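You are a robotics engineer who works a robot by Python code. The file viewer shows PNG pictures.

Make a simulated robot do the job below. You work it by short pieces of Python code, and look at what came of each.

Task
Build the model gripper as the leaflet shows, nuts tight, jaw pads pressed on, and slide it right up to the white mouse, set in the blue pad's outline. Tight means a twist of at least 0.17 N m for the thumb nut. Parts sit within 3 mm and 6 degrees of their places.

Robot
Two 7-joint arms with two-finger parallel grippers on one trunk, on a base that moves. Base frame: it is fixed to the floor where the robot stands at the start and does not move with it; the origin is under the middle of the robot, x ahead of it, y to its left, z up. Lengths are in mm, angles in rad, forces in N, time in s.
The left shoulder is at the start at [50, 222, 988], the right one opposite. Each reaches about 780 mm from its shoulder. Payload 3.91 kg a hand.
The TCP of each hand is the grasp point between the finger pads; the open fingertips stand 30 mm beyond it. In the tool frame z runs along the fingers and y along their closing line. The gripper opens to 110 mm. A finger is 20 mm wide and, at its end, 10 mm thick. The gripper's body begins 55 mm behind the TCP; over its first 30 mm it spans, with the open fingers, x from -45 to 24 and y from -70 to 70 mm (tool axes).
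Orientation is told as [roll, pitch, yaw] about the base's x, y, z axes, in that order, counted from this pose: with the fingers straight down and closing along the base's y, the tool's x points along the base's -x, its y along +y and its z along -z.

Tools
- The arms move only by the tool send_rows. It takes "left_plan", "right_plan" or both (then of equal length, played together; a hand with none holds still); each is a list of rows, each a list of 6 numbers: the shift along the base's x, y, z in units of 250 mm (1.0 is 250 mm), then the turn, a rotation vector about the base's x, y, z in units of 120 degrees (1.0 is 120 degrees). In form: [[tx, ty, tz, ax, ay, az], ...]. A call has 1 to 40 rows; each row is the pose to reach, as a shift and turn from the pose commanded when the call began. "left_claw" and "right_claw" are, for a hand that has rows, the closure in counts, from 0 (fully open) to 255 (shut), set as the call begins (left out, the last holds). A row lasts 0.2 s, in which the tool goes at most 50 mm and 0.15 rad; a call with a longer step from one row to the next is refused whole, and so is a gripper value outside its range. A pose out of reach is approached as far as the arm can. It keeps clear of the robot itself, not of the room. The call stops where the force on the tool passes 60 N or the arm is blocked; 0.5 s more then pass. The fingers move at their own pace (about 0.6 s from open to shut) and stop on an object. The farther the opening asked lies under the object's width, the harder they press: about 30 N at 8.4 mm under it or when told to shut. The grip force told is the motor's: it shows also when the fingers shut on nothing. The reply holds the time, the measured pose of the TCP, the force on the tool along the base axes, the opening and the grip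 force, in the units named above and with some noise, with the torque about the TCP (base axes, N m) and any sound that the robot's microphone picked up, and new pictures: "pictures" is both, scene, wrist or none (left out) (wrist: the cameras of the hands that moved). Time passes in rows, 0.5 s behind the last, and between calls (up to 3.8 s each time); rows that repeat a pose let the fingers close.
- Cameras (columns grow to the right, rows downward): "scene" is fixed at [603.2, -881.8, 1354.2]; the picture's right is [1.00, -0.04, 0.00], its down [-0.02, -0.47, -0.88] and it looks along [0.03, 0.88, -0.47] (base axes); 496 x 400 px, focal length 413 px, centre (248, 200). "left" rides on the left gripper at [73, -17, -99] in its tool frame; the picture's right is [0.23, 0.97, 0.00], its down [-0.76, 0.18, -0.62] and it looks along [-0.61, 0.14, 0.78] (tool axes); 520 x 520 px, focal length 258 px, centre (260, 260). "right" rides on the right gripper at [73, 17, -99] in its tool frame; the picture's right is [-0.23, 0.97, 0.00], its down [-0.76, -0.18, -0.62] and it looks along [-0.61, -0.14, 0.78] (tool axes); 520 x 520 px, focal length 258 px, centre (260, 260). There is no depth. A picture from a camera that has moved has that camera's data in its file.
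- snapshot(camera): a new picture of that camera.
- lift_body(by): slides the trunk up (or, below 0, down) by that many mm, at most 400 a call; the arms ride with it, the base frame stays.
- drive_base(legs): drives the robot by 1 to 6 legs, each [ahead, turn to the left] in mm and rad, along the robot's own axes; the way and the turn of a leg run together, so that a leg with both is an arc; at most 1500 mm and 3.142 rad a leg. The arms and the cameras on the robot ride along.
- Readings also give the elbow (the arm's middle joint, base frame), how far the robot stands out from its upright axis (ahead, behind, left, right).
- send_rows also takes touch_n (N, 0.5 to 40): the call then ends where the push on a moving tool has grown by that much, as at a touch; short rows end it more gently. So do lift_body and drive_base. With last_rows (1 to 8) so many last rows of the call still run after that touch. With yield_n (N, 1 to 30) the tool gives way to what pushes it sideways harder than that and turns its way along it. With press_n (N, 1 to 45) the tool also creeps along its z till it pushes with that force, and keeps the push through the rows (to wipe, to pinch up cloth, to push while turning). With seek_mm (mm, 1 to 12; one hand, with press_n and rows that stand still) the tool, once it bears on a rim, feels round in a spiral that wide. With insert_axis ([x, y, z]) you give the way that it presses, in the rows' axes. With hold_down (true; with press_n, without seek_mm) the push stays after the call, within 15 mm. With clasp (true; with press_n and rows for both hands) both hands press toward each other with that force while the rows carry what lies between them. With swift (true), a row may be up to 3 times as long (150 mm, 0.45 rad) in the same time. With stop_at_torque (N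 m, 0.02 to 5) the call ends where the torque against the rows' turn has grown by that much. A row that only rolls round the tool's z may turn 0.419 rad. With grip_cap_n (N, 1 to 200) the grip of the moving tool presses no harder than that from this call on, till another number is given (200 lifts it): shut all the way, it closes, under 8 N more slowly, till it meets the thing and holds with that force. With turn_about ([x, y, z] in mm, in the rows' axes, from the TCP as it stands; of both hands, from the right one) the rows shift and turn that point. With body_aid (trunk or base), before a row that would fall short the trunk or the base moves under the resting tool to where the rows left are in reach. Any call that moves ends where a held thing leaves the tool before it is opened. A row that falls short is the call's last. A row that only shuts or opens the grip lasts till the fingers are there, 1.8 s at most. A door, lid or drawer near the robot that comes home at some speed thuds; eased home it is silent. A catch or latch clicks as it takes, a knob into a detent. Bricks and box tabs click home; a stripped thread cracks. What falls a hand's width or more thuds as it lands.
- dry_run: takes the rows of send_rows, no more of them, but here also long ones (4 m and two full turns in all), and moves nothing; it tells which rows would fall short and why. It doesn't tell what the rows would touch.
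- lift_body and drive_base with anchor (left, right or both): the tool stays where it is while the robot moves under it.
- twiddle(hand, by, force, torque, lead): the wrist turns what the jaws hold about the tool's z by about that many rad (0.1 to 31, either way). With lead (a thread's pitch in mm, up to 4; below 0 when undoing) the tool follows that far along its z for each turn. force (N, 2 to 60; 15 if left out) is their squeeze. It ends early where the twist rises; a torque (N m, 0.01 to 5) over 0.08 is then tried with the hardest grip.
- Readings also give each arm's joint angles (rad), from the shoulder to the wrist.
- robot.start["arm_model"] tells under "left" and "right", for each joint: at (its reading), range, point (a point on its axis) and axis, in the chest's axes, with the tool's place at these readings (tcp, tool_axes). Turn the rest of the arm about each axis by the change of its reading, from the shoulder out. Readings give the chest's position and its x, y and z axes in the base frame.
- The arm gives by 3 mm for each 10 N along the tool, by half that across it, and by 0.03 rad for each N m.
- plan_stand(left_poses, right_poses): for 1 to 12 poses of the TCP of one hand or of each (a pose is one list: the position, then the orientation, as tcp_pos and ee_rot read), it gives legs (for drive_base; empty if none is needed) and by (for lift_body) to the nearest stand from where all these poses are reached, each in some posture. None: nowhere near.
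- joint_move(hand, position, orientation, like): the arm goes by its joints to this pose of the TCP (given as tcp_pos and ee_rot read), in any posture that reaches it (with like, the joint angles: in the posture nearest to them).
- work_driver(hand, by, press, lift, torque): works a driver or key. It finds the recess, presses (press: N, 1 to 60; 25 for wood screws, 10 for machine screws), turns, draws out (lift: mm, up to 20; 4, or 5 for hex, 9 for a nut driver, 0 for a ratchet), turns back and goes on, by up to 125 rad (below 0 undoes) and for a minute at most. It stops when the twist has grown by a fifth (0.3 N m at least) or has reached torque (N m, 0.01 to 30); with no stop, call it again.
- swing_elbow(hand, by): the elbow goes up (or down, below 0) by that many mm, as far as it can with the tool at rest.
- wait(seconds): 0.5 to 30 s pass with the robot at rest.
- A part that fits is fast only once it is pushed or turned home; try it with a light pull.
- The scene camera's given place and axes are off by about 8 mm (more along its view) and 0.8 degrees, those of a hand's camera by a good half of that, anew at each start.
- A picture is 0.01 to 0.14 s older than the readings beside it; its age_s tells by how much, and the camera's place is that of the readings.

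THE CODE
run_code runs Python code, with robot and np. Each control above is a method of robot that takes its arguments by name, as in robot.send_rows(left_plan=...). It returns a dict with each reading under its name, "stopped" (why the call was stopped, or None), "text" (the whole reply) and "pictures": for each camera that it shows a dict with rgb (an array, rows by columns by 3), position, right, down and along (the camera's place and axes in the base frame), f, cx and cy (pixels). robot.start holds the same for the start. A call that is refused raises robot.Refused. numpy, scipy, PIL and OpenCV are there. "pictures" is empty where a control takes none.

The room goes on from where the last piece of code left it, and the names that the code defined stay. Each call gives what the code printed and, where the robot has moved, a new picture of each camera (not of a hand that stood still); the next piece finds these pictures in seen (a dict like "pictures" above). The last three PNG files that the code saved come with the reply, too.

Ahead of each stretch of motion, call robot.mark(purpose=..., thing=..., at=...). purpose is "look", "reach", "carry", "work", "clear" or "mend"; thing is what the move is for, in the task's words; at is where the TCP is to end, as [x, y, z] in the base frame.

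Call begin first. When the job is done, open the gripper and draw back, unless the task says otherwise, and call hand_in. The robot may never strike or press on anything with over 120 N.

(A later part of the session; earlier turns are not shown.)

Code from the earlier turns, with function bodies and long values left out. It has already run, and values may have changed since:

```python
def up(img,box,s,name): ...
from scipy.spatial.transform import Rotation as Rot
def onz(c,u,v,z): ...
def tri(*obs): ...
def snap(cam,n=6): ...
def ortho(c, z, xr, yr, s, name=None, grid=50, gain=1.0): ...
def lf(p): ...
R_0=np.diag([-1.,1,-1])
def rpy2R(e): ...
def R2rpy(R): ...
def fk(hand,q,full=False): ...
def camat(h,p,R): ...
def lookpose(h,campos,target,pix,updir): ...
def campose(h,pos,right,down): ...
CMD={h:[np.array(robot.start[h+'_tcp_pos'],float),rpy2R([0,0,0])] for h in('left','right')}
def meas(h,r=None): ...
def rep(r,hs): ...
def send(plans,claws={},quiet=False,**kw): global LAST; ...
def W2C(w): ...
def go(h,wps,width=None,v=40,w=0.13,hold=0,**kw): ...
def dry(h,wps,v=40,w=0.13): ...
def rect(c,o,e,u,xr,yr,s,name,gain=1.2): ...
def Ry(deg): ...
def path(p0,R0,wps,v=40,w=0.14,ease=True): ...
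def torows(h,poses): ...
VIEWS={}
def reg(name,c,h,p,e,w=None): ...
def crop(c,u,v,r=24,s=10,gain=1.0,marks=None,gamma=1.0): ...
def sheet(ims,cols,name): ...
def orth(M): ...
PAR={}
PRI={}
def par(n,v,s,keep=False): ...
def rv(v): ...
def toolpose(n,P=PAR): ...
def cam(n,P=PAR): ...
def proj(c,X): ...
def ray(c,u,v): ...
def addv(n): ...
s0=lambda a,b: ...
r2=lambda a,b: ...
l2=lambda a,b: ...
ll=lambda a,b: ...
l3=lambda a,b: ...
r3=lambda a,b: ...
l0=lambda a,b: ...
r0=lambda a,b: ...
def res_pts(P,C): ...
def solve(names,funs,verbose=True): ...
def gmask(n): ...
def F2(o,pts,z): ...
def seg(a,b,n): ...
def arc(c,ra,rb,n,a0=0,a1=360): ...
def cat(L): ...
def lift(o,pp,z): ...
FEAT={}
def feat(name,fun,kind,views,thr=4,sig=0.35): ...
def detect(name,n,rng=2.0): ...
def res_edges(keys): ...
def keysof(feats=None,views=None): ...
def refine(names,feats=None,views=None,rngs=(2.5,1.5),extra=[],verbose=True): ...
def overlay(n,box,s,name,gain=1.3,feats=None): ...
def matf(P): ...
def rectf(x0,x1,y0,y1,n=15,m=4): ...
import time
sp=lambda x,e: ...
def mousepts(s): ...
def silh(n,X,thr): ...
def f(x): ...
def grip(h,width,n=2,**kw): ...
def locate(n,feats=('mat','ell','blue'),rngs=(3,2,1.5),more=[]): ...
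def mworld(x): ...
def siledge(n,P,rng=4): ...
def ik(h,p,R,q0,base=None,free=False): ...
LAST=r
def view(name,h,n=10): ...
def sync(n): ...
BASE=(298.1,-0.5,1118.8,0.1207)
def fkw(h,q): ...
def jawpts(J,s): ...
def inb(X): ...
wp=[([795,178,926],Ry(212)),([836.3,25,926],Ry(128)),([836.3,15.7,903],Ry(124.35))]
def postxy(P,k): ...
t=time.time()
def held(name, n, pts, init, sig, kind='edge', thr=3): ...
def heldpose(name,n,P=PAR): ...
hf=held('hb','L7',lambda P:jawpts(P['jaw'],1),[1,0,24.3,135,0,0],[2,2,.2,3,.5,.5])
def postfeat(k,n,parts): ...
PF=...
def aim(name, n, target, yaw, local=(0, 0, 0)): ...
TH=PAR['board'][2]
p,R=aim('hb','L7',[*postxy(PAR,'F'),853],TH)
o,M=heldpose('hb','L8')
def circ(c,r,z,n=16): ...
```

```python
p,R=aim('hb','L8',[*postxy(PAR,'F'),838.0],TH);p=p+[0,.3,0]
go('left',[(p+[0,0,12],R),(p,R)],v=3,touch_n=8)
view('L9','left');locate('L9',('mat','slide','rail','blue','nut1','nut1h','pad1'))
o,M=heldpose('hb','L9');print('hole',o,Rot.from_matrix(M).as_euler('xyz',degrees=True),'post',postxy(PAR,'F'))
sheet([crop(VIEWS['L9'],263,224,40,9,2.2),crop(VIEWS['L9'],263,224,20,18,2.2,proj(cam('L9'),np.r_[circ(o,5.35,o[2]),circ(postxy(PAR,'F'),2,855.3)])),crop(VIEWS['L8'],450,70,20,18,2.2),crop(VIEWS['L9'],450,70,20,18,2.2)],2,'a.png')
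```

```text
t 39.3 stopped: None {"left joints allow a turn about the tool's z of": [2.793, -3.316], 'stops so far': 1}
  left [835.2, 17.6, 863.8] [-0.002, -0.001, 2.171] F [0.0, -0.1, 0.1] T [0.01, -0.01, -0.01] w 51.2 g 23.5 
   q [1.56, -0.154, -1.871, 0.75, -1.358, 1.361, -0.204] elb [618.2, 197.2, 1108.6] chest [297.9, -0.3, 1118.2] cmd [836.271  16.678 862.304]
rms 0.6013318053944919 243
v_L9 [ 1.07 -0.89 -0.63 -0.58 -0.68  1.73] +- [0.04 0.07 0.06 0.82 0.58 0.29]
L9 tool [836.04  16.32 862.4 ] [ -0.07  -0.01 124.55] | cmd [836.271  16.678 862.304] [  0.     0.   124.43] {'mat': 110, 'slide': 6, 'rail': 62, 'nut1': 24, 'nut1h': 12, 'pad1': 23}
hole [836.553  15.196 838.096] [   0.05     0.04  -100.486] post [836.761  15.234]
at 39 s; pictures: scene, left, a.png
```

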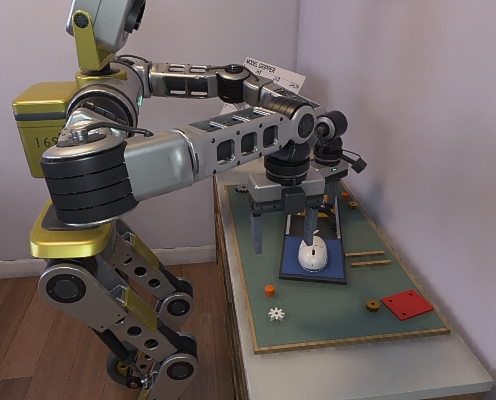

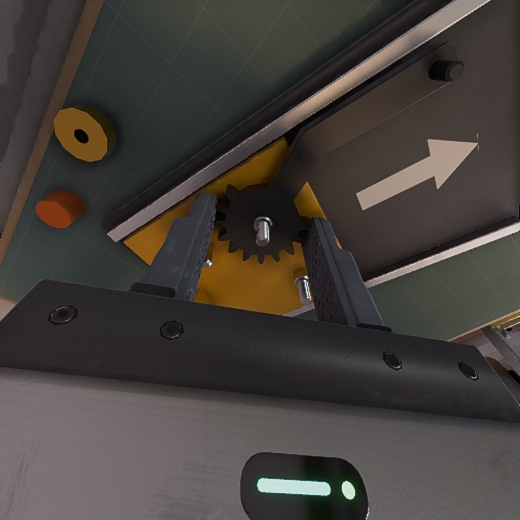

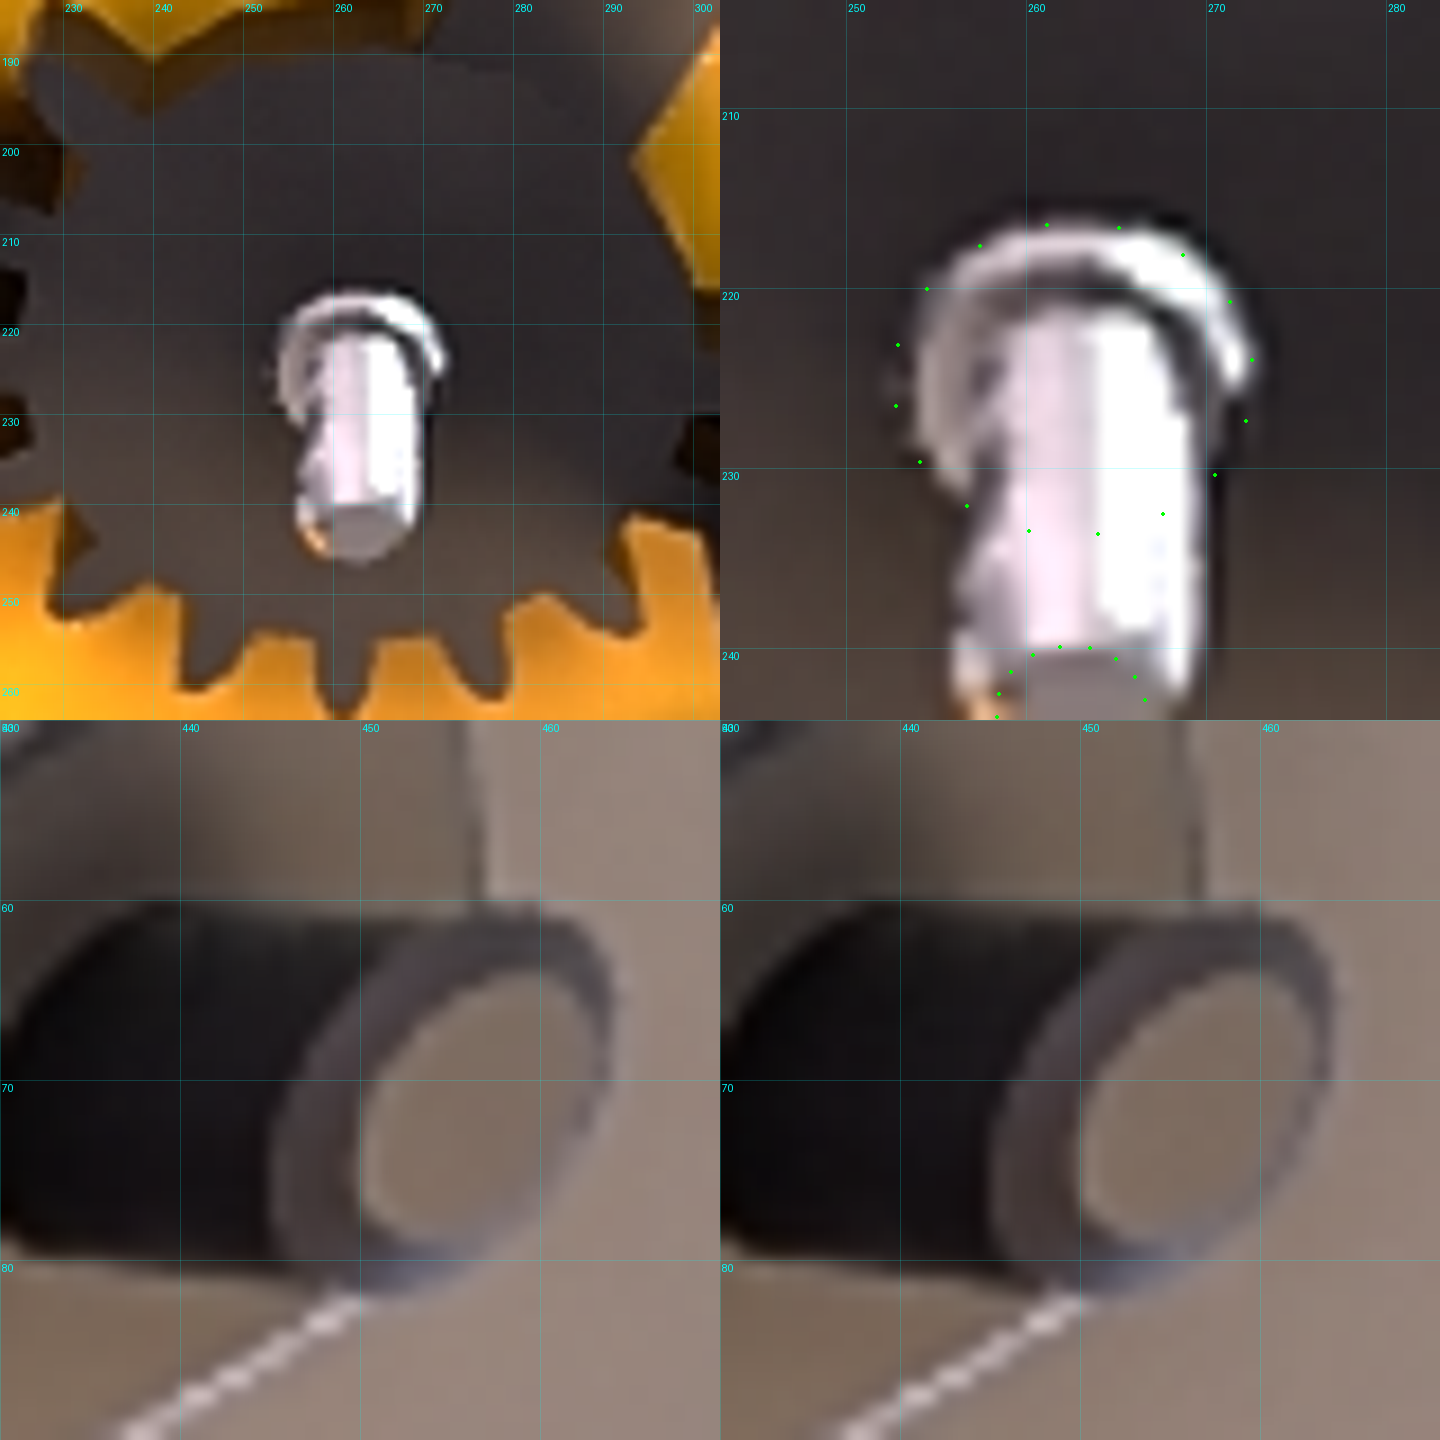

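```python
p0,R0_=CMD['left']
wp=[(p0+[0,0,50],None),([645,170,900],Ry(132)),([640.8,173.3,875],Ry(132.05)),([640.8,173.3,842.5],None)]
dry('left',wp)
robot.mark(purpose='clear',thing='black jaw',at=(p0+[0,0,50]).tolist())
grip('left',65,1)
view('L10','left')
robot.mark(purpose='reach',thing='grey jaw',at=[640.8,173.3,842.5])
go('left',wp,v=[25,45,22,16])
view('L11','left');locate('L11',('mat','grey'))
sheet([crop(VIEWS['L10'],330,180,150,3,2),crop(VIEWS['L11'],300,180,150,3,1.6)],2,'a.png')
```

```text
every row is in reach
t 39.9 stopped: None {'left_mean force': [-0.1, 0.18, -0.06], 'right_mean force': [-0.19, 0.02, -0.21], "left joints allow a turn about the tool's z of": [2.793, -3.316], 'stops so far': 1}
  left [835.2, 17.6, 863.8] [-0.002, -0.001, 2.171] F [-0.1, 0.2, -0.6] T [0.0, 0.03, 0.0] w 65.4 g 0.1 
   q [1.56, -0.154, -1.871, 0.75, -1.358, 1.361, -0.204] elb [618.2, 197.2, 1108.6] chest [297.9, -0.3, 1118.1] cmd [836.271  16.678 862.304]
t 42.6 stopped: None {"left joints allow a turn about the tool's z of": [3.316, -2.443], 'stops so far': 1}
  left [639.4, 173.2, 843.1] [-0.003, -0.003, 2.302] F [-0.2, 0.4, -0.4] T [-0.04, 0.05, 0.03] w 65.4 g 0.0 
   q [1.74, 0.641, -2.072, 2.066, -1.641, 1.159, 0.447] elb [544.6, 417.5, 1149.8] chest [298.7, 0.3, 1118.2] cmd [640.8 173.3 842.5]
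rms 0.5311823879564813 180
v_L11 [ 1.37 -1.22 -0.14 -0.6   1.07 -0.52] +- [0.07 0.05 0.12 1.15 1.3  0.57]
L11 tool [640.13 172.23 842.7 ] [ -0.04  -0.19 131.85] | cmd [640.8 173.3 842.5] [  0.     0.   132.05] {'mat': 60, 'grey': 114}
at 43 s; pictures: scene, left, a.png
```

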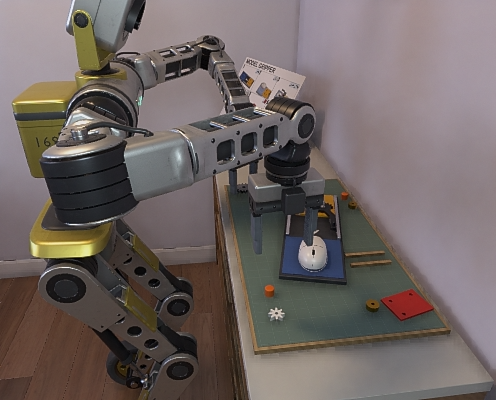

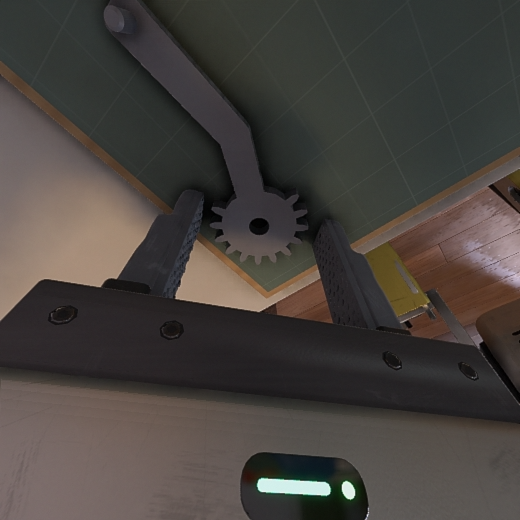

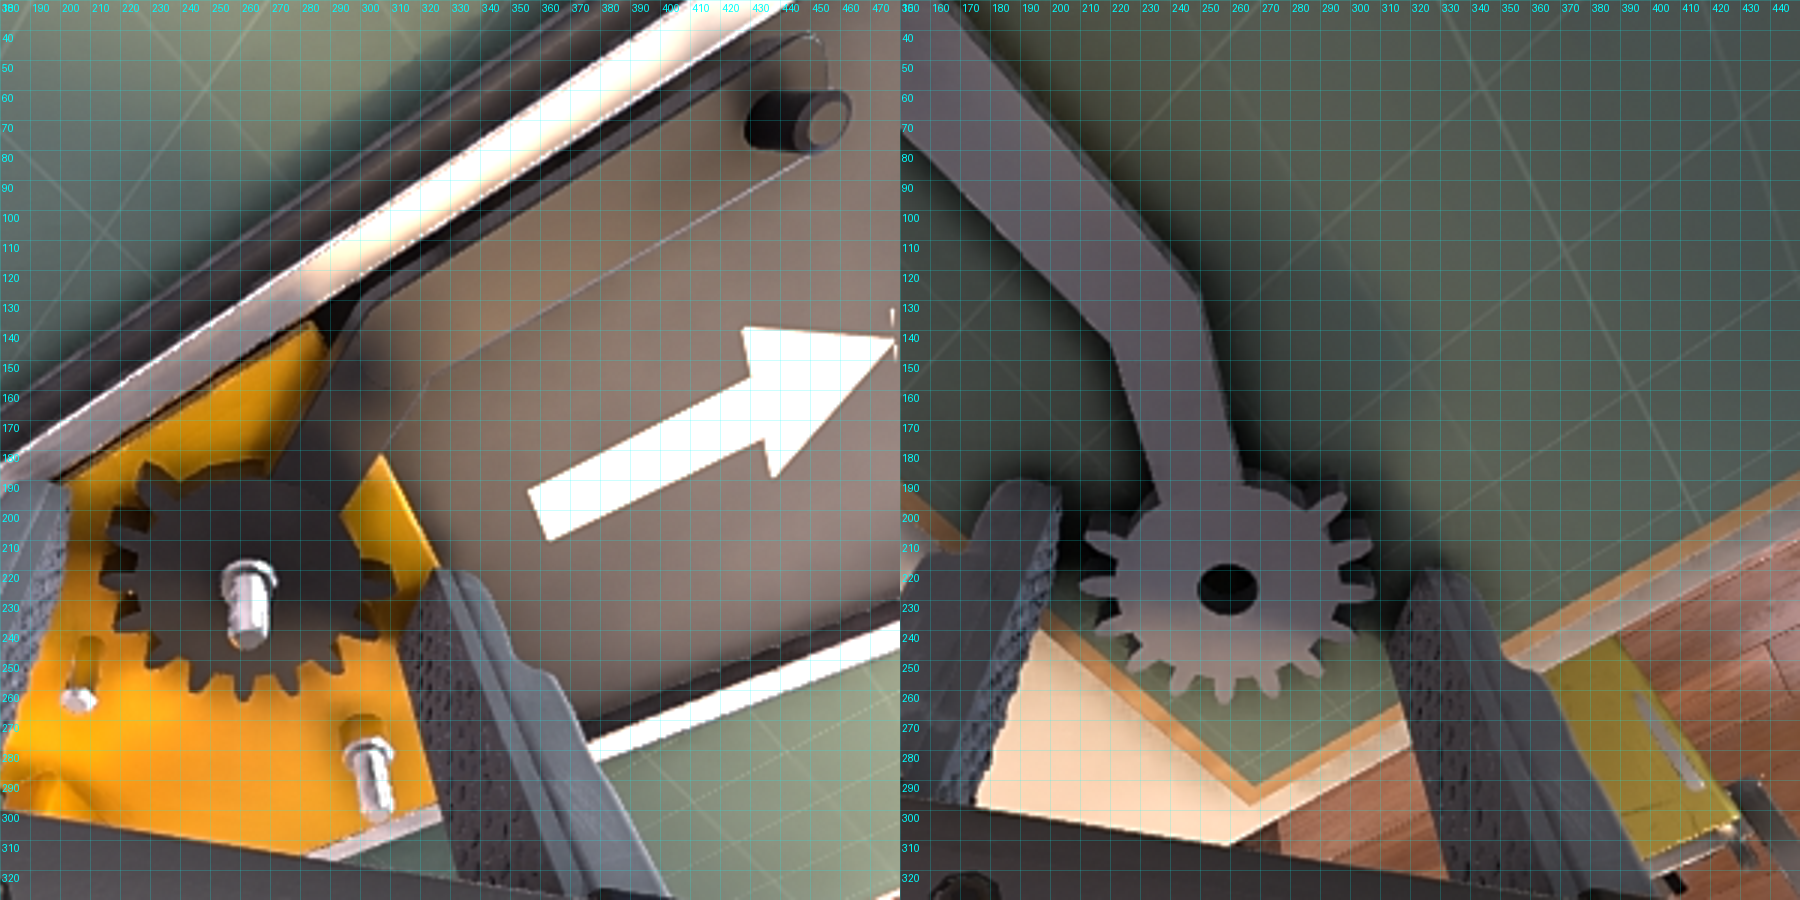

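```python
grip('left',44,2)
view('L12','left');locate('L12',('mat',))
zt=toolpose('L12')[0][2]-818.15
hf=held('hg','L12',lambda P:jawpts(P['jaw'],-1),[0,0,zt,-123.75,0,0],[2,2,.05,3,.1,.1]);refine(['hg'],[hf],rngs=(2.5,1.2))
p,R=aim('hg','L12',[*postxy(PAR,'N'),870],TH);print(p,np.degrees(R2rpy(R)))
wp=[([645,168,880],Ry(128)),(p+[-8,8,18],rv([0,0,.05])@R),(p,R)]
dry('left',wp+[(p-[0,0,33],R)])
```

```text
t 43.6 stopped: None {'left_mean force': [0.37, 0.17, 0.49], 'right_mean force': [0.08, 0.21, -0.24], "left joints allow a turn about the tool's z of": [3.316, -2.443], 'stops so far': 1}
  left [639.5, 173.6, 843.4] [-0.005, -0.001, 2.302] F [-0.9, -0.1, -0.7] T [-0.02, -0.06, 0.03] w 51.4 g 24.3 
   q [1.742, 0.642, -2.072, 2.068, -1.644, 1.157, 0.447] elb [548.1, 417.0, 1153.0] chest [298.6, 0.3, 1118.2] cmd [640.8 173.3 842.5]
rms 0.5789713714902808 77
v_L12 [ 1.35 -1.24 -0.11 -1.91  0.83 -0.  ] +- [0.08 0.07 0.13 1.29 1.28 0.74]
L12 tool [640.27 172.65 843.  ] [ -0.11  -0.02 131.91] | cmd [640.8 173.3 842.5] [  0.     0.   132.05] {'mat': 71}
rms 0.4517018499165205 122
hg [  -0.17    0.36   24.86 -123.07   -0.01    0.01] +- [0.06 0.05 0.05 0.05 0.1  0.1 ]
[789.47   23.683 894.857] [ 0.     0.    22.469]
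every row is in reach
at 44 s; pictures: scene, left
```

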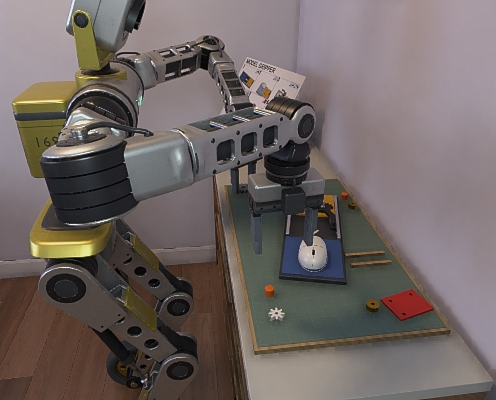

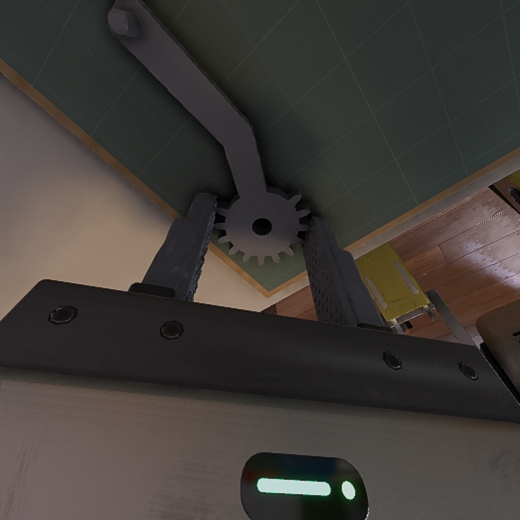

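```python
p,R=aim('hg','L12',[*postxy(PAR,'N'),852],TH);p=p+[.3,.4,0]
robot.mark(purpose='carry',thing='grey jaw onto its post',at=(p-[0,0,14]).tolist())
go('left',[([644,168,895],Ry(128)),(p+[-3,3,38],R),(p+[0,0,18],R),(p,R)],v=[28,35,14,8])
view('L13','left');locate('L13',('mat','slide','rail','blue','nut1','nut1h','pad1'))
o,M=heldpose('hg','L13');print('hole',o,Rot.from_matrix(M).as_euler('xyz',degrees=True),'post',postxy(PAR,'N'))
par('black2',[*postxy(PAR,'F'),TH,838],np.array([.3,.3,3,.3]));feat('black2',lambda P:lift(P['black2'],jawpts(P['jaw'],1),P['black2'][3]),'edge',['L13'],thr=2,sig=.5)
sheet([overlay('L13',(0,0,400,330),2.6,None,1.6,['black2']),crop(VIEWS['L13'],262,228,20,18,1.6,proj(cam('L13'),np.r_[circ(o,5.35,o[2]),circ(postxy(PAR,'N'),2,855.3)]))],2,'a.png')
```

```text
t 48.3 stopped: None {"left joints allow a turn about the tool's z of": [1.222, -5.061], 'stops so far': 1}
  left [787.8, 23.9, 878.1] [0.002, -0.001, 0.394] F [0.6, 0.1, 0.2] T [0.01, 0.0, 0.01] w 51.4 g 24.5 
   q [1.607, 0.021, -1.812, 1.157, -1.44, 1.368, -1.751] elb [619.0, 252.4, 1124.6] chest [298.9, -0.1, 1117.4] cmd [789.77   24.083 876.857]
rms 0.5233974475571541 203
v_L13 [ 0.91 -0.86 -0.97  0.75  0.91  0.13] +- [0.06 0.08 0.06 0.72 0.76 0.34]
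L13 tool [788.    22.82 876.89] [ 0.14 -0.04 22.55] | cmd [789.77   24.083 876.857] [ 0.    0.   22.47] {'mat': 143, 'rail': 47, 'blue': 7}
hole [788.011  23.281 852.031] [  -0.05     0.154 -100.52 ] post [789.492  24.083]
at 48 s; pictures: scene, left
```

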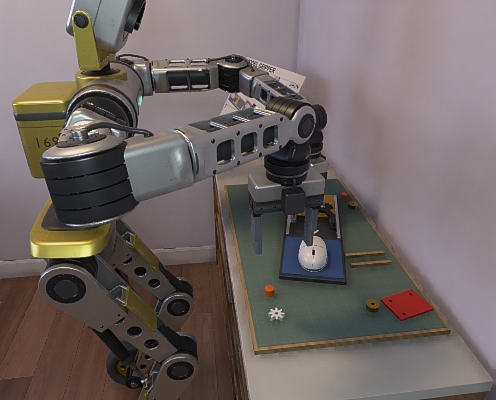

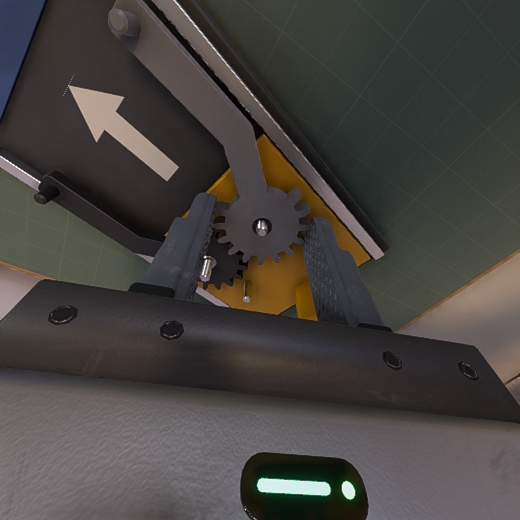

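```python
refine(['black2'],['black2'],rngs=(1.5,1))
sheet([overlay('L13',(0,130,330,330),3.4,None,2,['black2']),crop(VIEWS['L13'],262,228,20,17,1.4,proj(cam('L13'),np.r_[circ(o,5.35,o[2]),circ(postxy(PAR,'N'),2,855.3)]))],2,'b.png')
print(onz(cam('L9'),262.6,243.4,855.3),onz(cam('L8'),263.7,228.3,855.3))
```

```text
rms 0.5096051151055575 84
black2 [ 837.18   15.23 -101.21  838.25] +- [0.19 0.1  0.07 0.22]
[836.712  15.212 855.3  ] [836.766  15.104 855.3  ]
at 48 s; pictures: none, as the robot has not moved
```

```python
sheet([overlay('L13',(0,130,330,330),3,None,2,['black2']),crop(VIEWS['L13'],262,228,20,15,1.4,proj(cam('L13'),np.r_[circ(o,5.35,o[2]),circ(postxy(PAR,'N'),2,855.3)]))],2,'c.png')
```

```text
at 48 s; pictures: c.png
```

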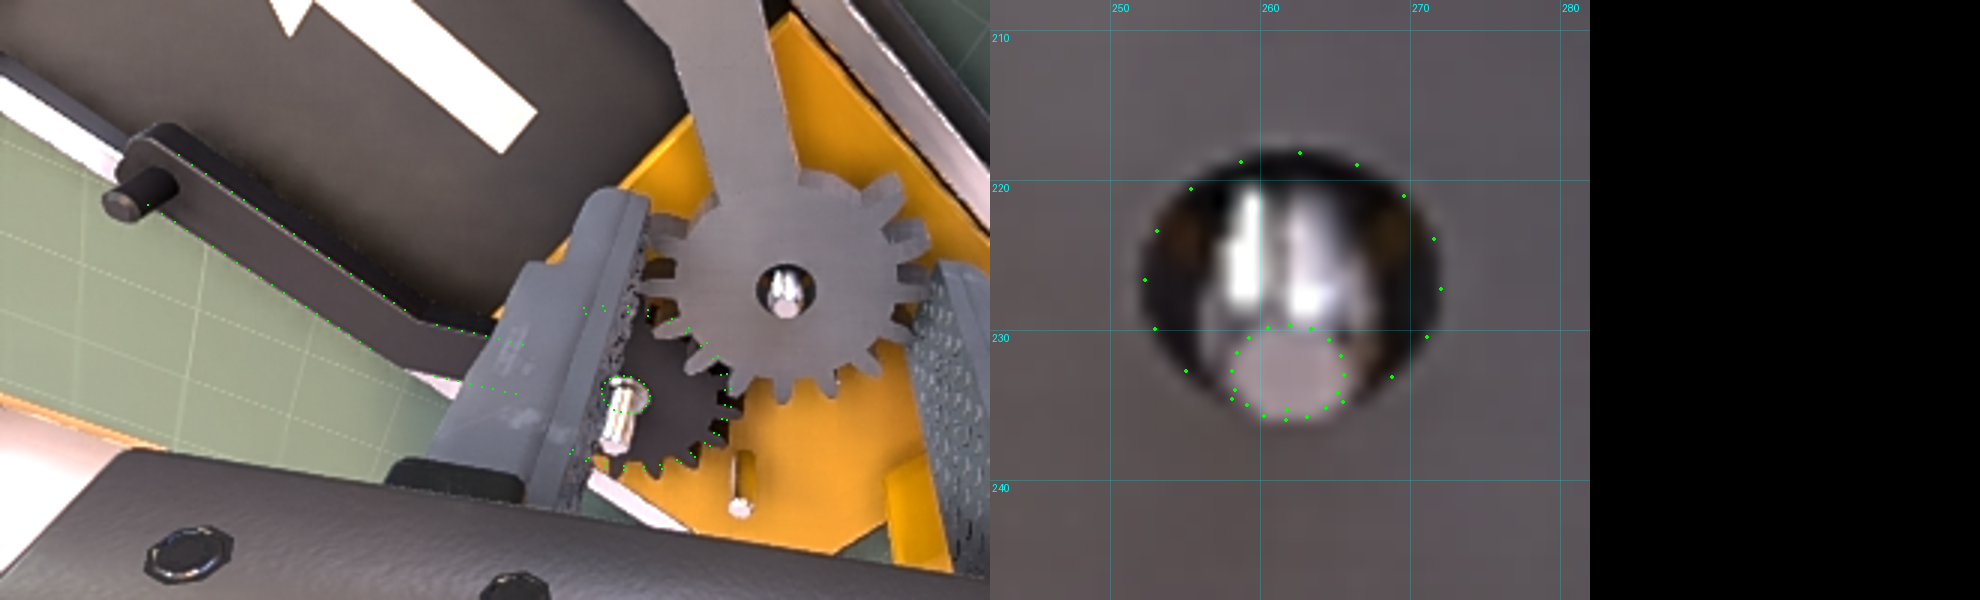

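```python
p,R=CMD['left'];p=p+[1.15,.6,0];p[2]=838+24.86-0.2;R=rv([0,0,0.003])@R
go('left',[(p+[0,0,11.5],R),(p,R)],v=[2,3],touch_n=7)
view('L14','left');locate('L14',('mat','rail','blue'))
o,M=heldpose('hg','L14');print('hole',o,Rot.from_matrix(M).as_euler('xyz',degrees=True),'post',postxy(PAR,'N'))
sheet([overlay('L14',(0,0,330,330),3,None,2,['black2']),crop(VIEWS['L14'],262,232,20,15,1.4,proj(cam('L14'),np.r_[circ(o,5.35,o[2]),circ(postxy(PAR,'N'),2,855.3)]))],2,'d.png')
```

```text
t 50.0 stopped: None {"left joints allow a turn about the tool's z of": [1.222, -5.061], 'stops so far': 1}
  left [789.9, 24.2, 864.6] [0.001, 0.001, 0.394] F [-1.7, 1.6, 1.3] T [-0.03, 0.02, -0.02] w 51.4 g 23.9 
   q [1.581, 0.017, -1.824, 1.14, -1.454, 1.347, -1.761] elb [618.4, 247.7, 1112.3] chest [298.8, -0.1, 1117.5] cmd [790.92   24.683 862.66 ]
rms 0.5025122978615241 171
v_L14 [ 0.43 -0.48  0.31  0.36  0.59  0.43] +- [0.05 0.08 0.08 0.74 0.81 0.4 ]
L14 tool [789.54  23.74 863.7 ] [ 0.05  0.04 22.53] | cmd [790.92   24.683 862.66 ] [ 0.    0.   22.64] {'mat': 125, 'rail': 40}
hole [789.533  24.156 838.841] [  -0.063    0.033 -100.542] post [789.492  24.083]
at 50 s; pictures: scene, left, d.png
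```

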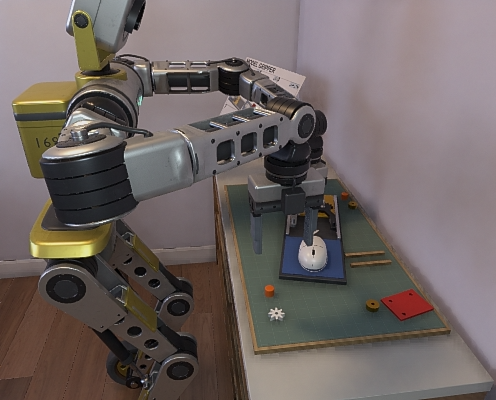

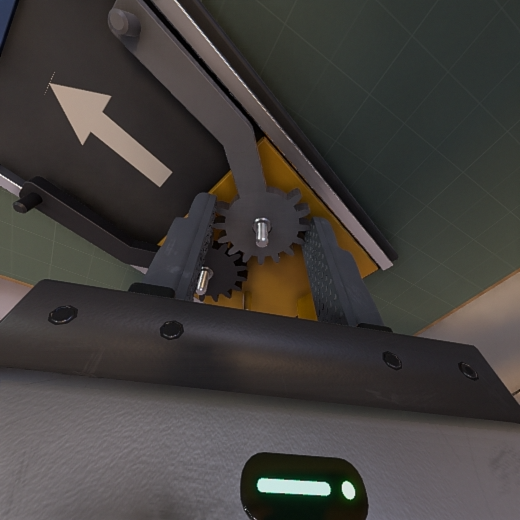

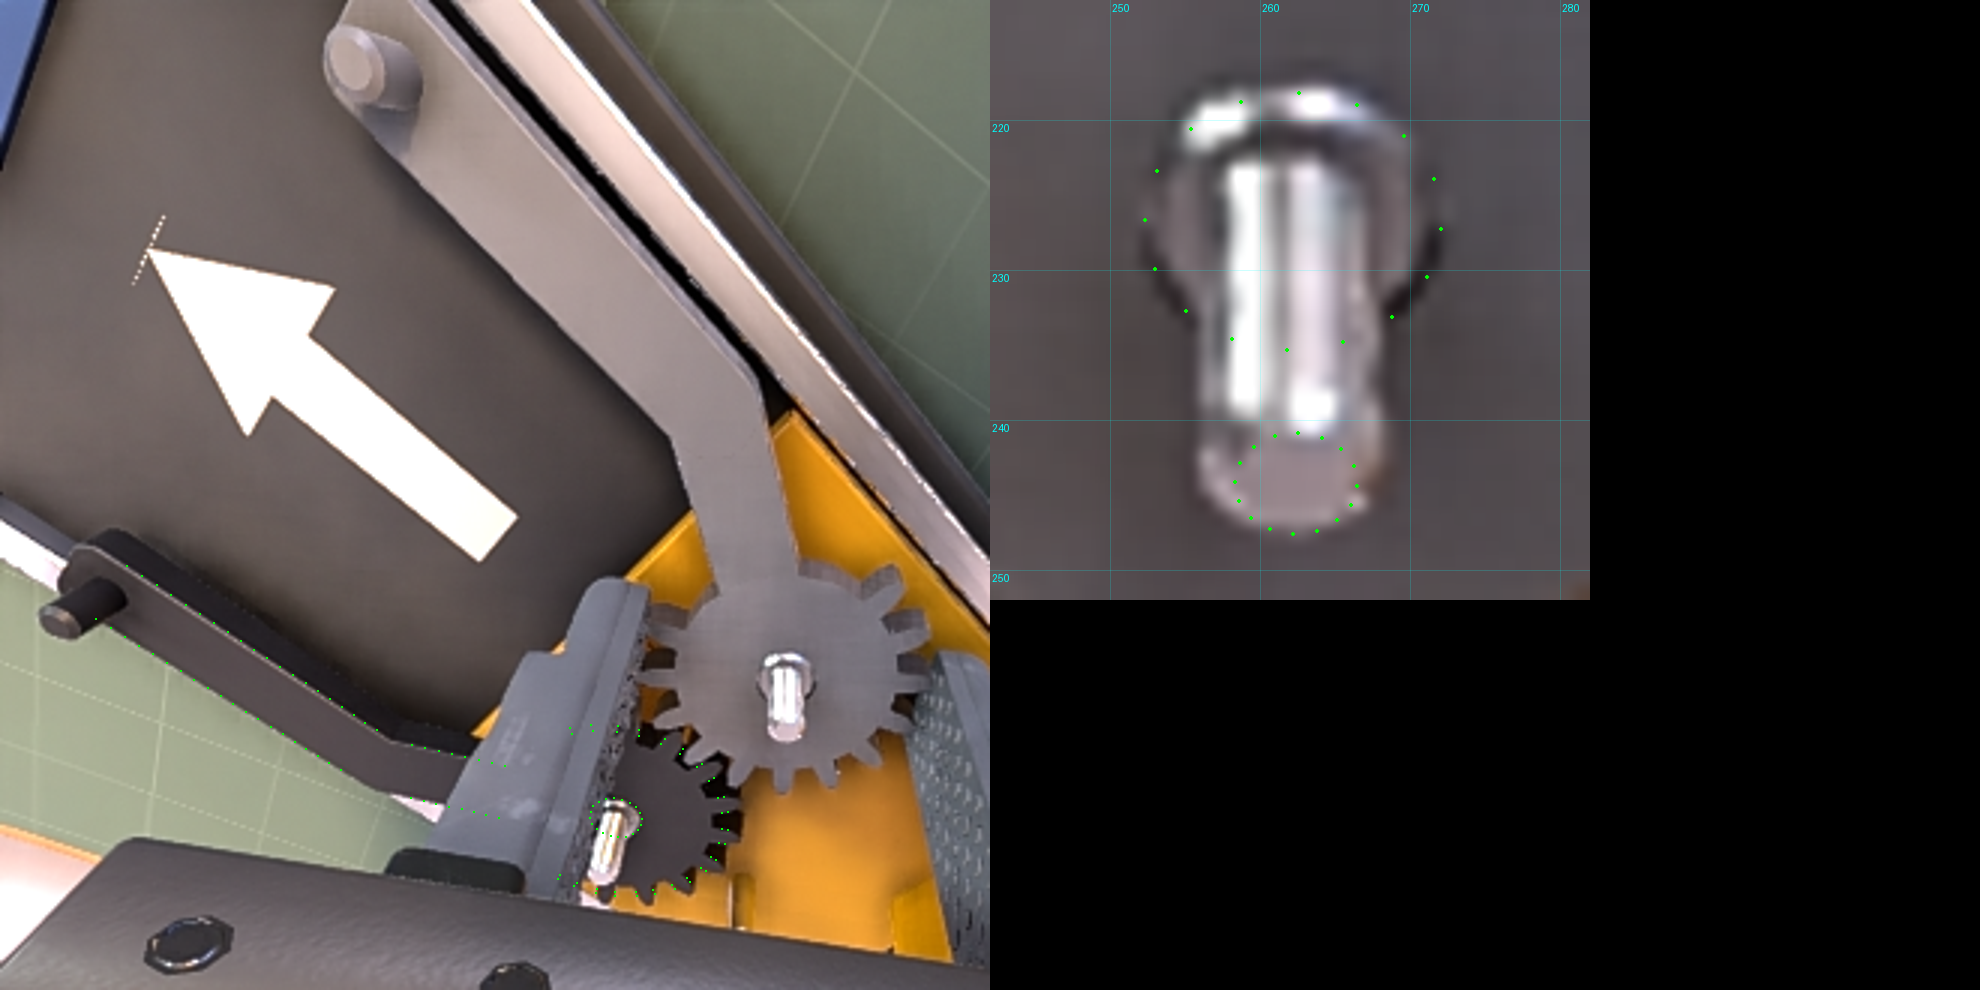

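```python
p0,R0_=CMD['left']
wp=[(p0+[-1,-.6,48],None),([715,255,965],Ry(15))]
dry('left',wp)
robot.mark(purpose='clear',thing='grey jaw',at=[715,255,965])
send({'left':[(p0+[-1,-.6,0],R0_)]*2+path(p0+[-1,-.6,0],R0_,wp,v=[22,42])},{'left':W2C(61)})
view('L15','left');locate('L15',('mat','rail'))
par('pin',[681,-334.5,-4,818.2],np.array([3,3,5,.3]));par('pinS',[3.3,3.8],.5)
def pinpts(P):
    hr,tw=P['pinS'];L=[arc((0,0),hr,hr,12)]
    for a in np.radians(np.arange(8)*45):
        d=np.array([np.cos(a),np.sin(a)]);n=np.array([-d[1],d[0]])
        for e in(-1,1): L.append(seg(d*9.3+e*n*tw/2,d*12.5+e*n*tw/2,3))
    return cat(L)
feat('pin',lambda P:lift(P['pin'],pinpts(P),P['pin'][3]),'edge',['R10','R3'],thr=8,sig=.5)
refine(['pin','pinS'],['pin'],rngs=(1.5,1))
# cover: origin hole B (far stud), x = track's forward, hole A at y=-48, hole C at x=-36
B_=tri((cam('R10'),1434/3,418/3),(cam('R6'),1433/3,696/3))[0];print(B_)
par('cov',[B_[0],B_[1],109,B_[2]],np.array([4,4,5,2]));par('covS',[12,-47,13,-61,3.5],np.array([3,3,3,3,1]))
def covpts(P):
    a,b,c,d,r=P['covS'];return cat([rectf(b,a,d,c,16,2)]+[arc(q,r,r,12)[::-1] for q in((0,0),(0,-48),(-36,0))])
feat('cov',lambda P:lift(P['cov'],covpts(P),P['cov'][3]),lambda p:-p[...,0],['R10','R6','R7','R2','S0','L2','R3'],thr=6,sig=.5)
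refine(['cov','covS'],['cov'],rngs=(3,2,1.2))
sheet([overlay('R10',(220,140,280,200),8,None,1,['pin']),overlay('R10',(420,100,520,200),5,None,1,['cov']),overlay('S0',(370,280,440,330),8,None,1,['cov'])],3,'e.png')
```

```text
every row is in reach
t 53.0 stopped: None {"left joints allow a turn about the tool's z of": [0.873, -5.061], 'stops so far': 1}
  left [714.3, 254.4, 964.9] [-0.004, 0.002, 0.265] F [-0.4, 0.0, -0.1] T [0.01, 0.01, 0.0] w 61.4 g 0.0 
   q [1.847, 0.817, -1.806, 1.798, -1.391, 1.497, -2.047] elb [504.6, 454.6, 1171.6] chest [299.0, -0.2, 1117.9] cmd [715. 255. 965.]
rms 0.47506074754608235 159
v_L15 [-0.01 -1.24 -0.36 -1.43  0.56 -0.91] +- [0.21 0.21 0.3  1.22 1.11 0.74]
L15 tool [713.3  253.45 964.42] [-0.26  0.19 15.08] | cmd [715. 255. 965.] [ 0.  0. 15.] {'mat': 133, 'rail': 20}
rms 0.26698986494775745 126
pin [ 681.69 -334.84   -4.11  818.35] +- [0.09 0.08 0.3  0.16]
pinS [3.08 4.12] +- [0.11 0.11]
[ 901.114 -309.155  815.107]
rms 0.5805052625477118 434
cov [ 900.99 -309.39  109.68  815.59] +- [0.08 0.1  0.12 0.08]
covS [ 12.36 -46.19  13.83 -63.3    3.38] +- [0.12 0.15 0.08 0.21 0.05]
at 53 s; pictures: scene, left, e.png
```

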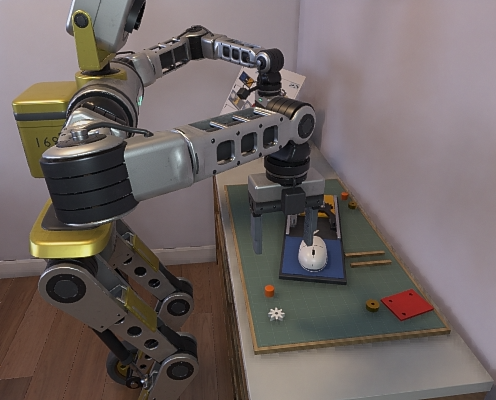

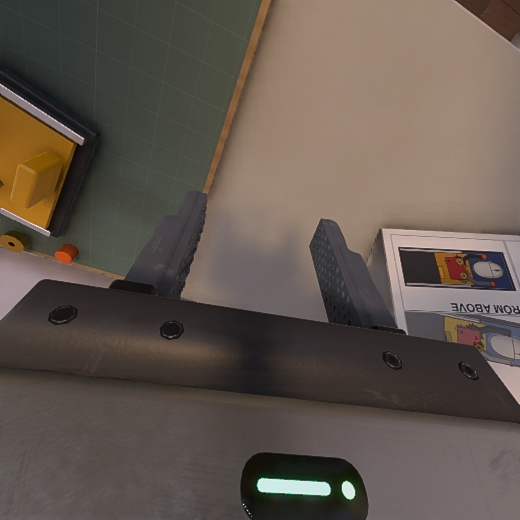

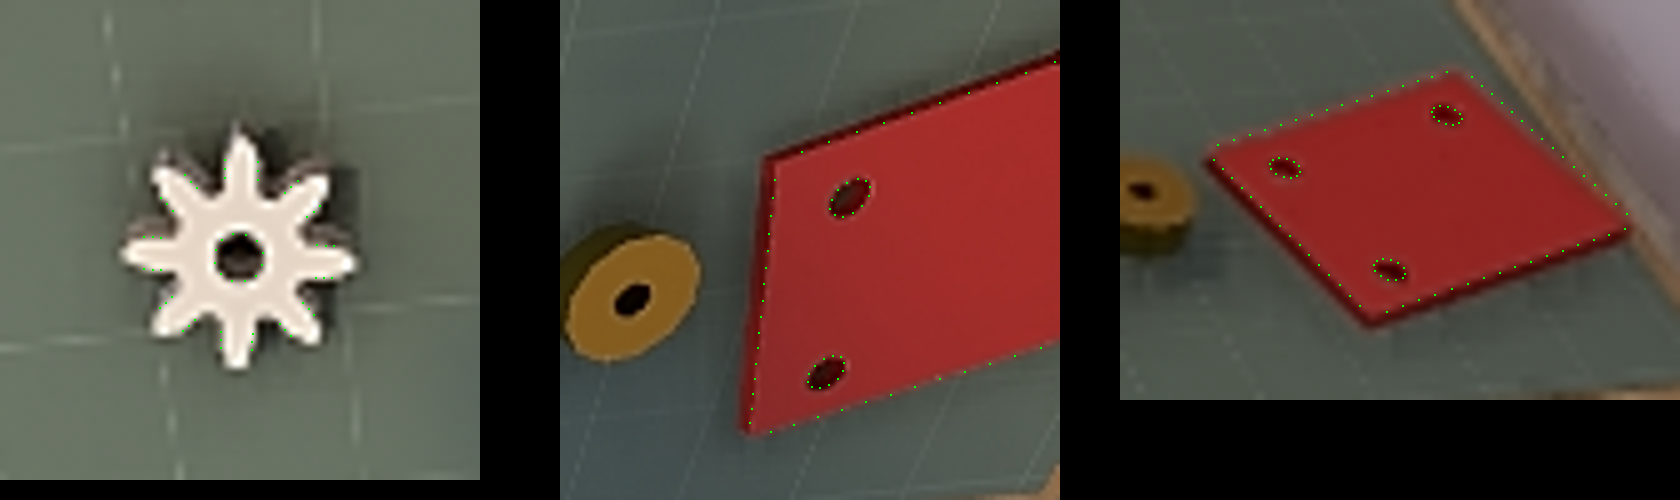

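```python
qR=np.array(LAST['right_joint angles']);q2=qR+[np.pi,0,-np.pi,0,0,0,0];q2[1]=np.pi-qR[1]
qb=ik('right',[681.7,-334.8,925],Ry(-71.6),[1.9,1.51,-1.87,2.09,-1.54,1.58,-1.19],BASE);print(qR,qb)
for s in np.linspace(0,1,6):
    T,R,P=fkw('right',qR*(1-s)+qb[0]*s);print('   ',T.round(),np.degrees(R2rpy(R)).round(),P[3].round())
robot.mark(purpose='reach',thing='white pinion',at=[681.7,-334.8,843.8])
r=robot.joint_move(hand='right',position=[681.7,-334.8,925],orientation=[0,0,float(np.radians(-71.6))],like=[float(a) for a in qb[0]]);LAST=r
CMD['right']=[np.array([681.7,-334.8,925]),Ry(-71.6)];rep(r,['right'])
view('R11','right');locate('R11',('mat','pin','pad2'))
```

```text
[-0.541  1.775  0.644  2.059 -1.377  1.567 -1.058] (array([ 1.8 ,  1.51, -1.83,  2.09, -1.57,  1.54, -1.2 ]), 'err 0.0 margin 0.43 j4', array([ 448., -504., 1123.]))
    [ 690. -320.  986.] [  0.  -0. -78.] [ 460. -496. 1172.]
    [ 679. -351.  977.] [  1.  -1. -82.] [ 433. -504. 1165.]
    [ 671. -362.  959.] [  1.   1. -83.] [ 419. -509. 1147.]
    [ 670. -356.  941.] [  0.   3. -80.] [ 420. -510. 1128.]
    [ 674. -342.  928.] [  0.   3. -76.] [ 433. -508. 1118.]
    [ 680. -334.  923.] [ -0.   0. -71.] [ 448. -504. 1122.]
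t 58.1 stopped: None {'stops so far': 1}
  right [681.7, -335.0, 926.1] [0.002, 0.001, -1.254] F [-0.2, -0.7, -0.6] T [-0.04, -0.05, -0.03] w 78.3 g 0.0 
   q [1.04, 1.504, -1.038, 2.087, -1.599, 1.588, -1.192] elb [444.7, -506.5, 1110.2] chest [298.2, 0.6, 1119.5] cmd [ 681.7 -334.8  925. ]
rms 0.45892219511698923 259
v_R11 [-0.53  0.27 -0.32  0.41 -0.69  0.38] +- [0.12 0.15 0.15 1.26 1.   0.52]
R11 tool [ 681.39 -334.28  924.93] [  0.17  -0.01 -71.81] | cmd [ 681.7 -334.8  925. ] [  0.    0.  -71.6] {'mat': 169, 'pin': 60, 'pad2': 24}
at 58 s; pictures: scene, right
```

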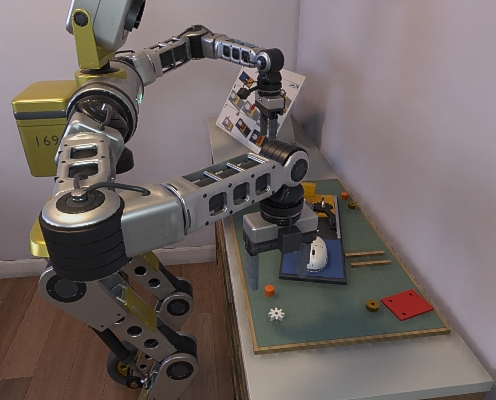

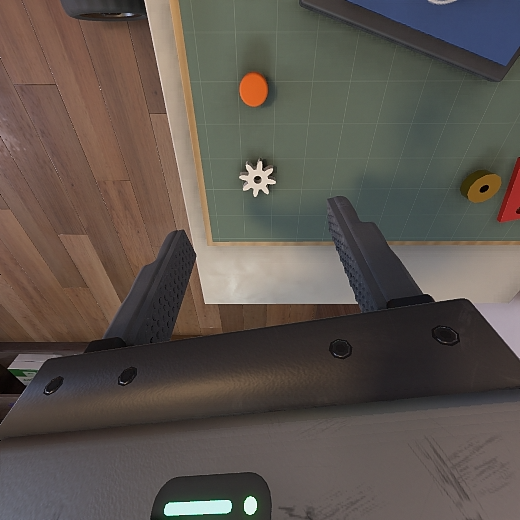

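```python
dry('right',[([681.7,-334.8,843.8],None),([684,-330,915],None),([843,45,925],Ry(-78)),([843,50,868],None)])
go('right',[([681.9,-335.1,870],None),([681.9,-335.1,843.8],None)],v=[26,15],width=42)
view('R12','right');locate('R12',('mat','pin','pad2'))
sheet([overlay('R12',(190,160,330,300),6,None,1,['pin'])],1,'f.png')
```

```text
every row is in reach
t 59.5 stopped: None {"right joints allow a turn about the tool's z of": [4.189, -1.745], 'stops so far': 1}
  right [681.3, -335.9, 842.2] [0.002, 0.001, -1.254] F [0.3, -1.1, -0.8] T [-0.01, -0.04, -0.02] w 41.4 g 0.1 
   q [0.881, 1.468, -1.15, 2.039, -1.752, 1.363, -1.192] elb [453.8, -499.6, 1096.6] chest [298.2, 0.6, 1119.5] cmd [ 681.9 -335.1  843.8]
rms 0.5744706539736849 211
v_R12 [-0.16 -0.05  0.17  0.8  -2.09  0.33] +- [0.04 0.05 0.08 1.06 0.8  0.51]
R12 tool [ 681.52 -336.08  842.75] [  0.2    0.02 -71.8 ] | cmd [ 681.9 -335.1  843.8] [  0.    0.  -71.6] {'mat': 122, 'pin': 60, 'pad2': 23}
at 59 s; pictures: scene, right, f.png
```

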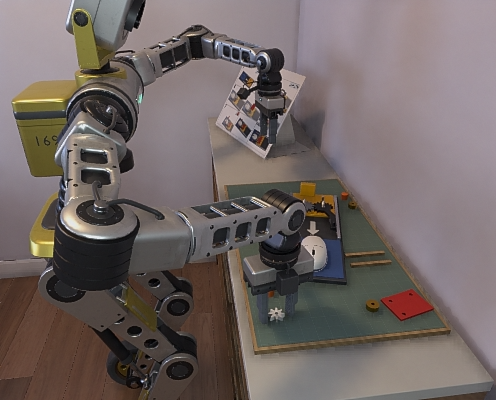

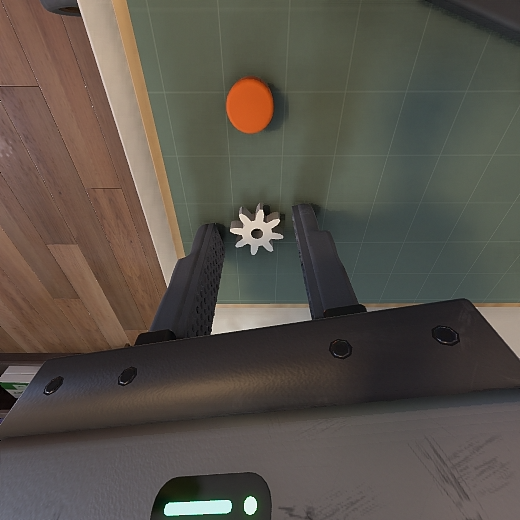

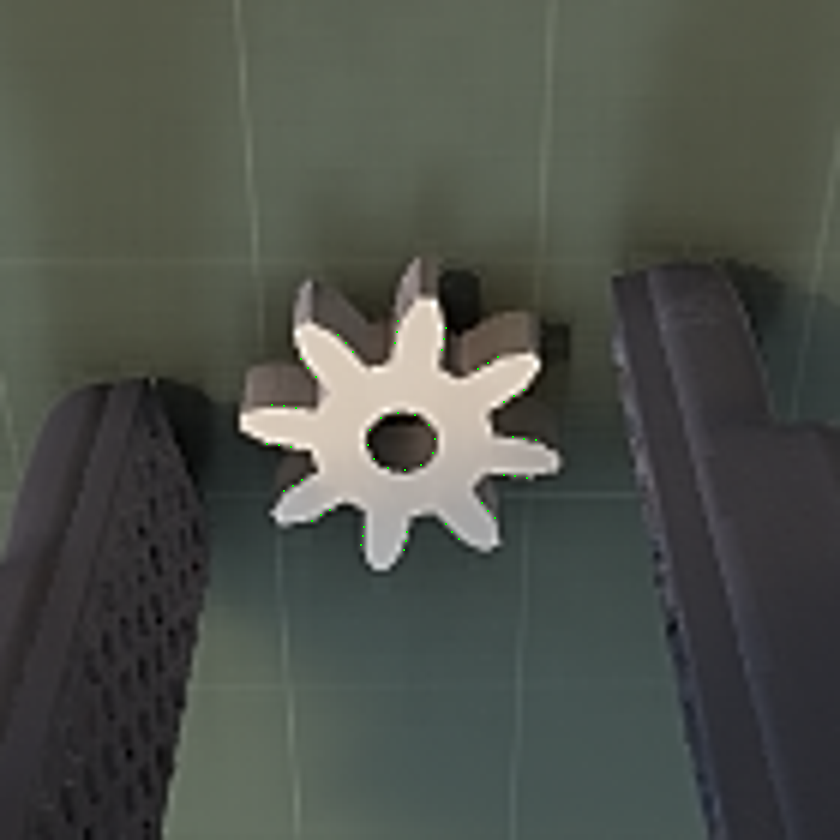

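```python
p,R=CMD['right'];send({'right':[(p+[0,1.2,.8],R)]*2},{'right':W2C(20)})
view('R13','right');locate('R13',('mat','pad2'))
zt=toolpose('R13')[0][2]-818.3
hf=held('hp','R13',pinpts,[0,0,zt,-22.5,0,0],[2,2,.05,3,.1,.1],thr=8);refine(['hp'],[hf],rngs=(2.5,1.2))
p,R=aim('hp','R13',[*postxy(PAR,'P'),860],TH+1);print(p,np.degrees(R2rpy(R)))
robot.mark(purpose='carry',thing='white pinion onto its post',at=(p-[0,0,17]).tolist())
go('right',[([685,-326,905],None),([735,-220,935],None),(p+[-3,-8,42],R),(p+[0,0,15],R),(p,R)],v=[30,42,42,16,9])
view('R14','right');locate('R14',('mat','rail','nut1','nut1h','pad1'))
hf=held('hp2','R14',pinpts,PAR['hp'],[2,2,.05,3,.1,.1],thr=8);refine(['hp2'],[hf],rngs=(2.5,1.2))
o,M=heldpose('hp2','R14');print('hole',o,Rot.from_matrix(M).as_euler('xyz',degrees=True),'post',postxy(PAR,'P'))
sheet([overlay('R14',(100,130,400,340),5,None,1.3,[hf,'black2'])],1,'g.png')
```

```text
t 60.3 stopped: None {"right joints allow a turn about the tool's z of": [4.189, -1.745], 'stops so far': 1}
  right [681.3, -334.2, 844.1] [0.003, 0.001, -1.254] F [0.7, 0.1, 0.3] T [-0.01, -0.06, 0.04] w 25.9 g 21.1 
   q [0.883, 1.463, -1.147, 2.042, -1.756, 1.368, -1.183] elb [454.0, -499.8, 1093.7] chest [298.2, 0.6, 1119.5] cmd [ 681.9 -333.9  844.6]
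rms 0.5965874358192853 152
v_R13 [-0.42  0.35 -0.35  0.8  -0.44  0.65] +- [0.05 0.05 0.11 1.09 0.96 0.56]
R13 tool [ 681.83 -333.63  843.54] [  0.24  -0.   -71.78] | cmd [ 681.9 -333.9  844.6] [  0.    0.  -71.6] {'mat': 122, 'pad2': 24}
rms 0.429509361709702 53
hp [ -0.16  -0.47  25.24 -22.58   0.     0.  ] +- [0.08 0.06 0.05 0.27 0.1  0.1 ]
[843.805  50.897 885.243] [  0.      0.    -77.024]
t 64.1 stopped: None {"right joints allow a turn about the tool's z of": [4.014, -2.094], 'stops so far': 1}
  right [844.5, 51.7, 884.9] [0.001, -0.003, -1.344] F [0.2, -0.3, 0.3] T [0.0, 0.02, 0.01] w 25.9 g 20.7 
   q [1.36, 0.052, -1.321, 0.937, -1.885, 1.634, -0.829] elb [663.0, -175.3, 1064.9] chest [298.2, 0.5, 1119.9] cmd [843.805  50.897 885.243]
rms 0.5264922477512217 318
v_R14 [-0.49 -0.53  0.05  1.06  1.2   0.73] +- [0.07 0.06 0.06 0.72 0.61 0.32]
R14 tool [843.54  50.97 884.76] [  0.01  -0.12 -76.87] | cmd [843.805  50.897 885.243] [  0.     0.   -77.02] {'mat': 201, 'rail': 51, 'nut1': 24, 'nut1h': 12, 'pad1': 24}
rms 0.4564856573919711 54
hp2 [ -0.07  -0.46  25.24 -22.6   -0.     0.01] +- [0.08 0.06 0.05 0.27 0.1  0.1 ]
hole [843.117  50.75  859.52 ] [  0.064  -0.102 -99.469] post [843.388  50.634]
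at 64 s; pictures: scene, right, g.png
```

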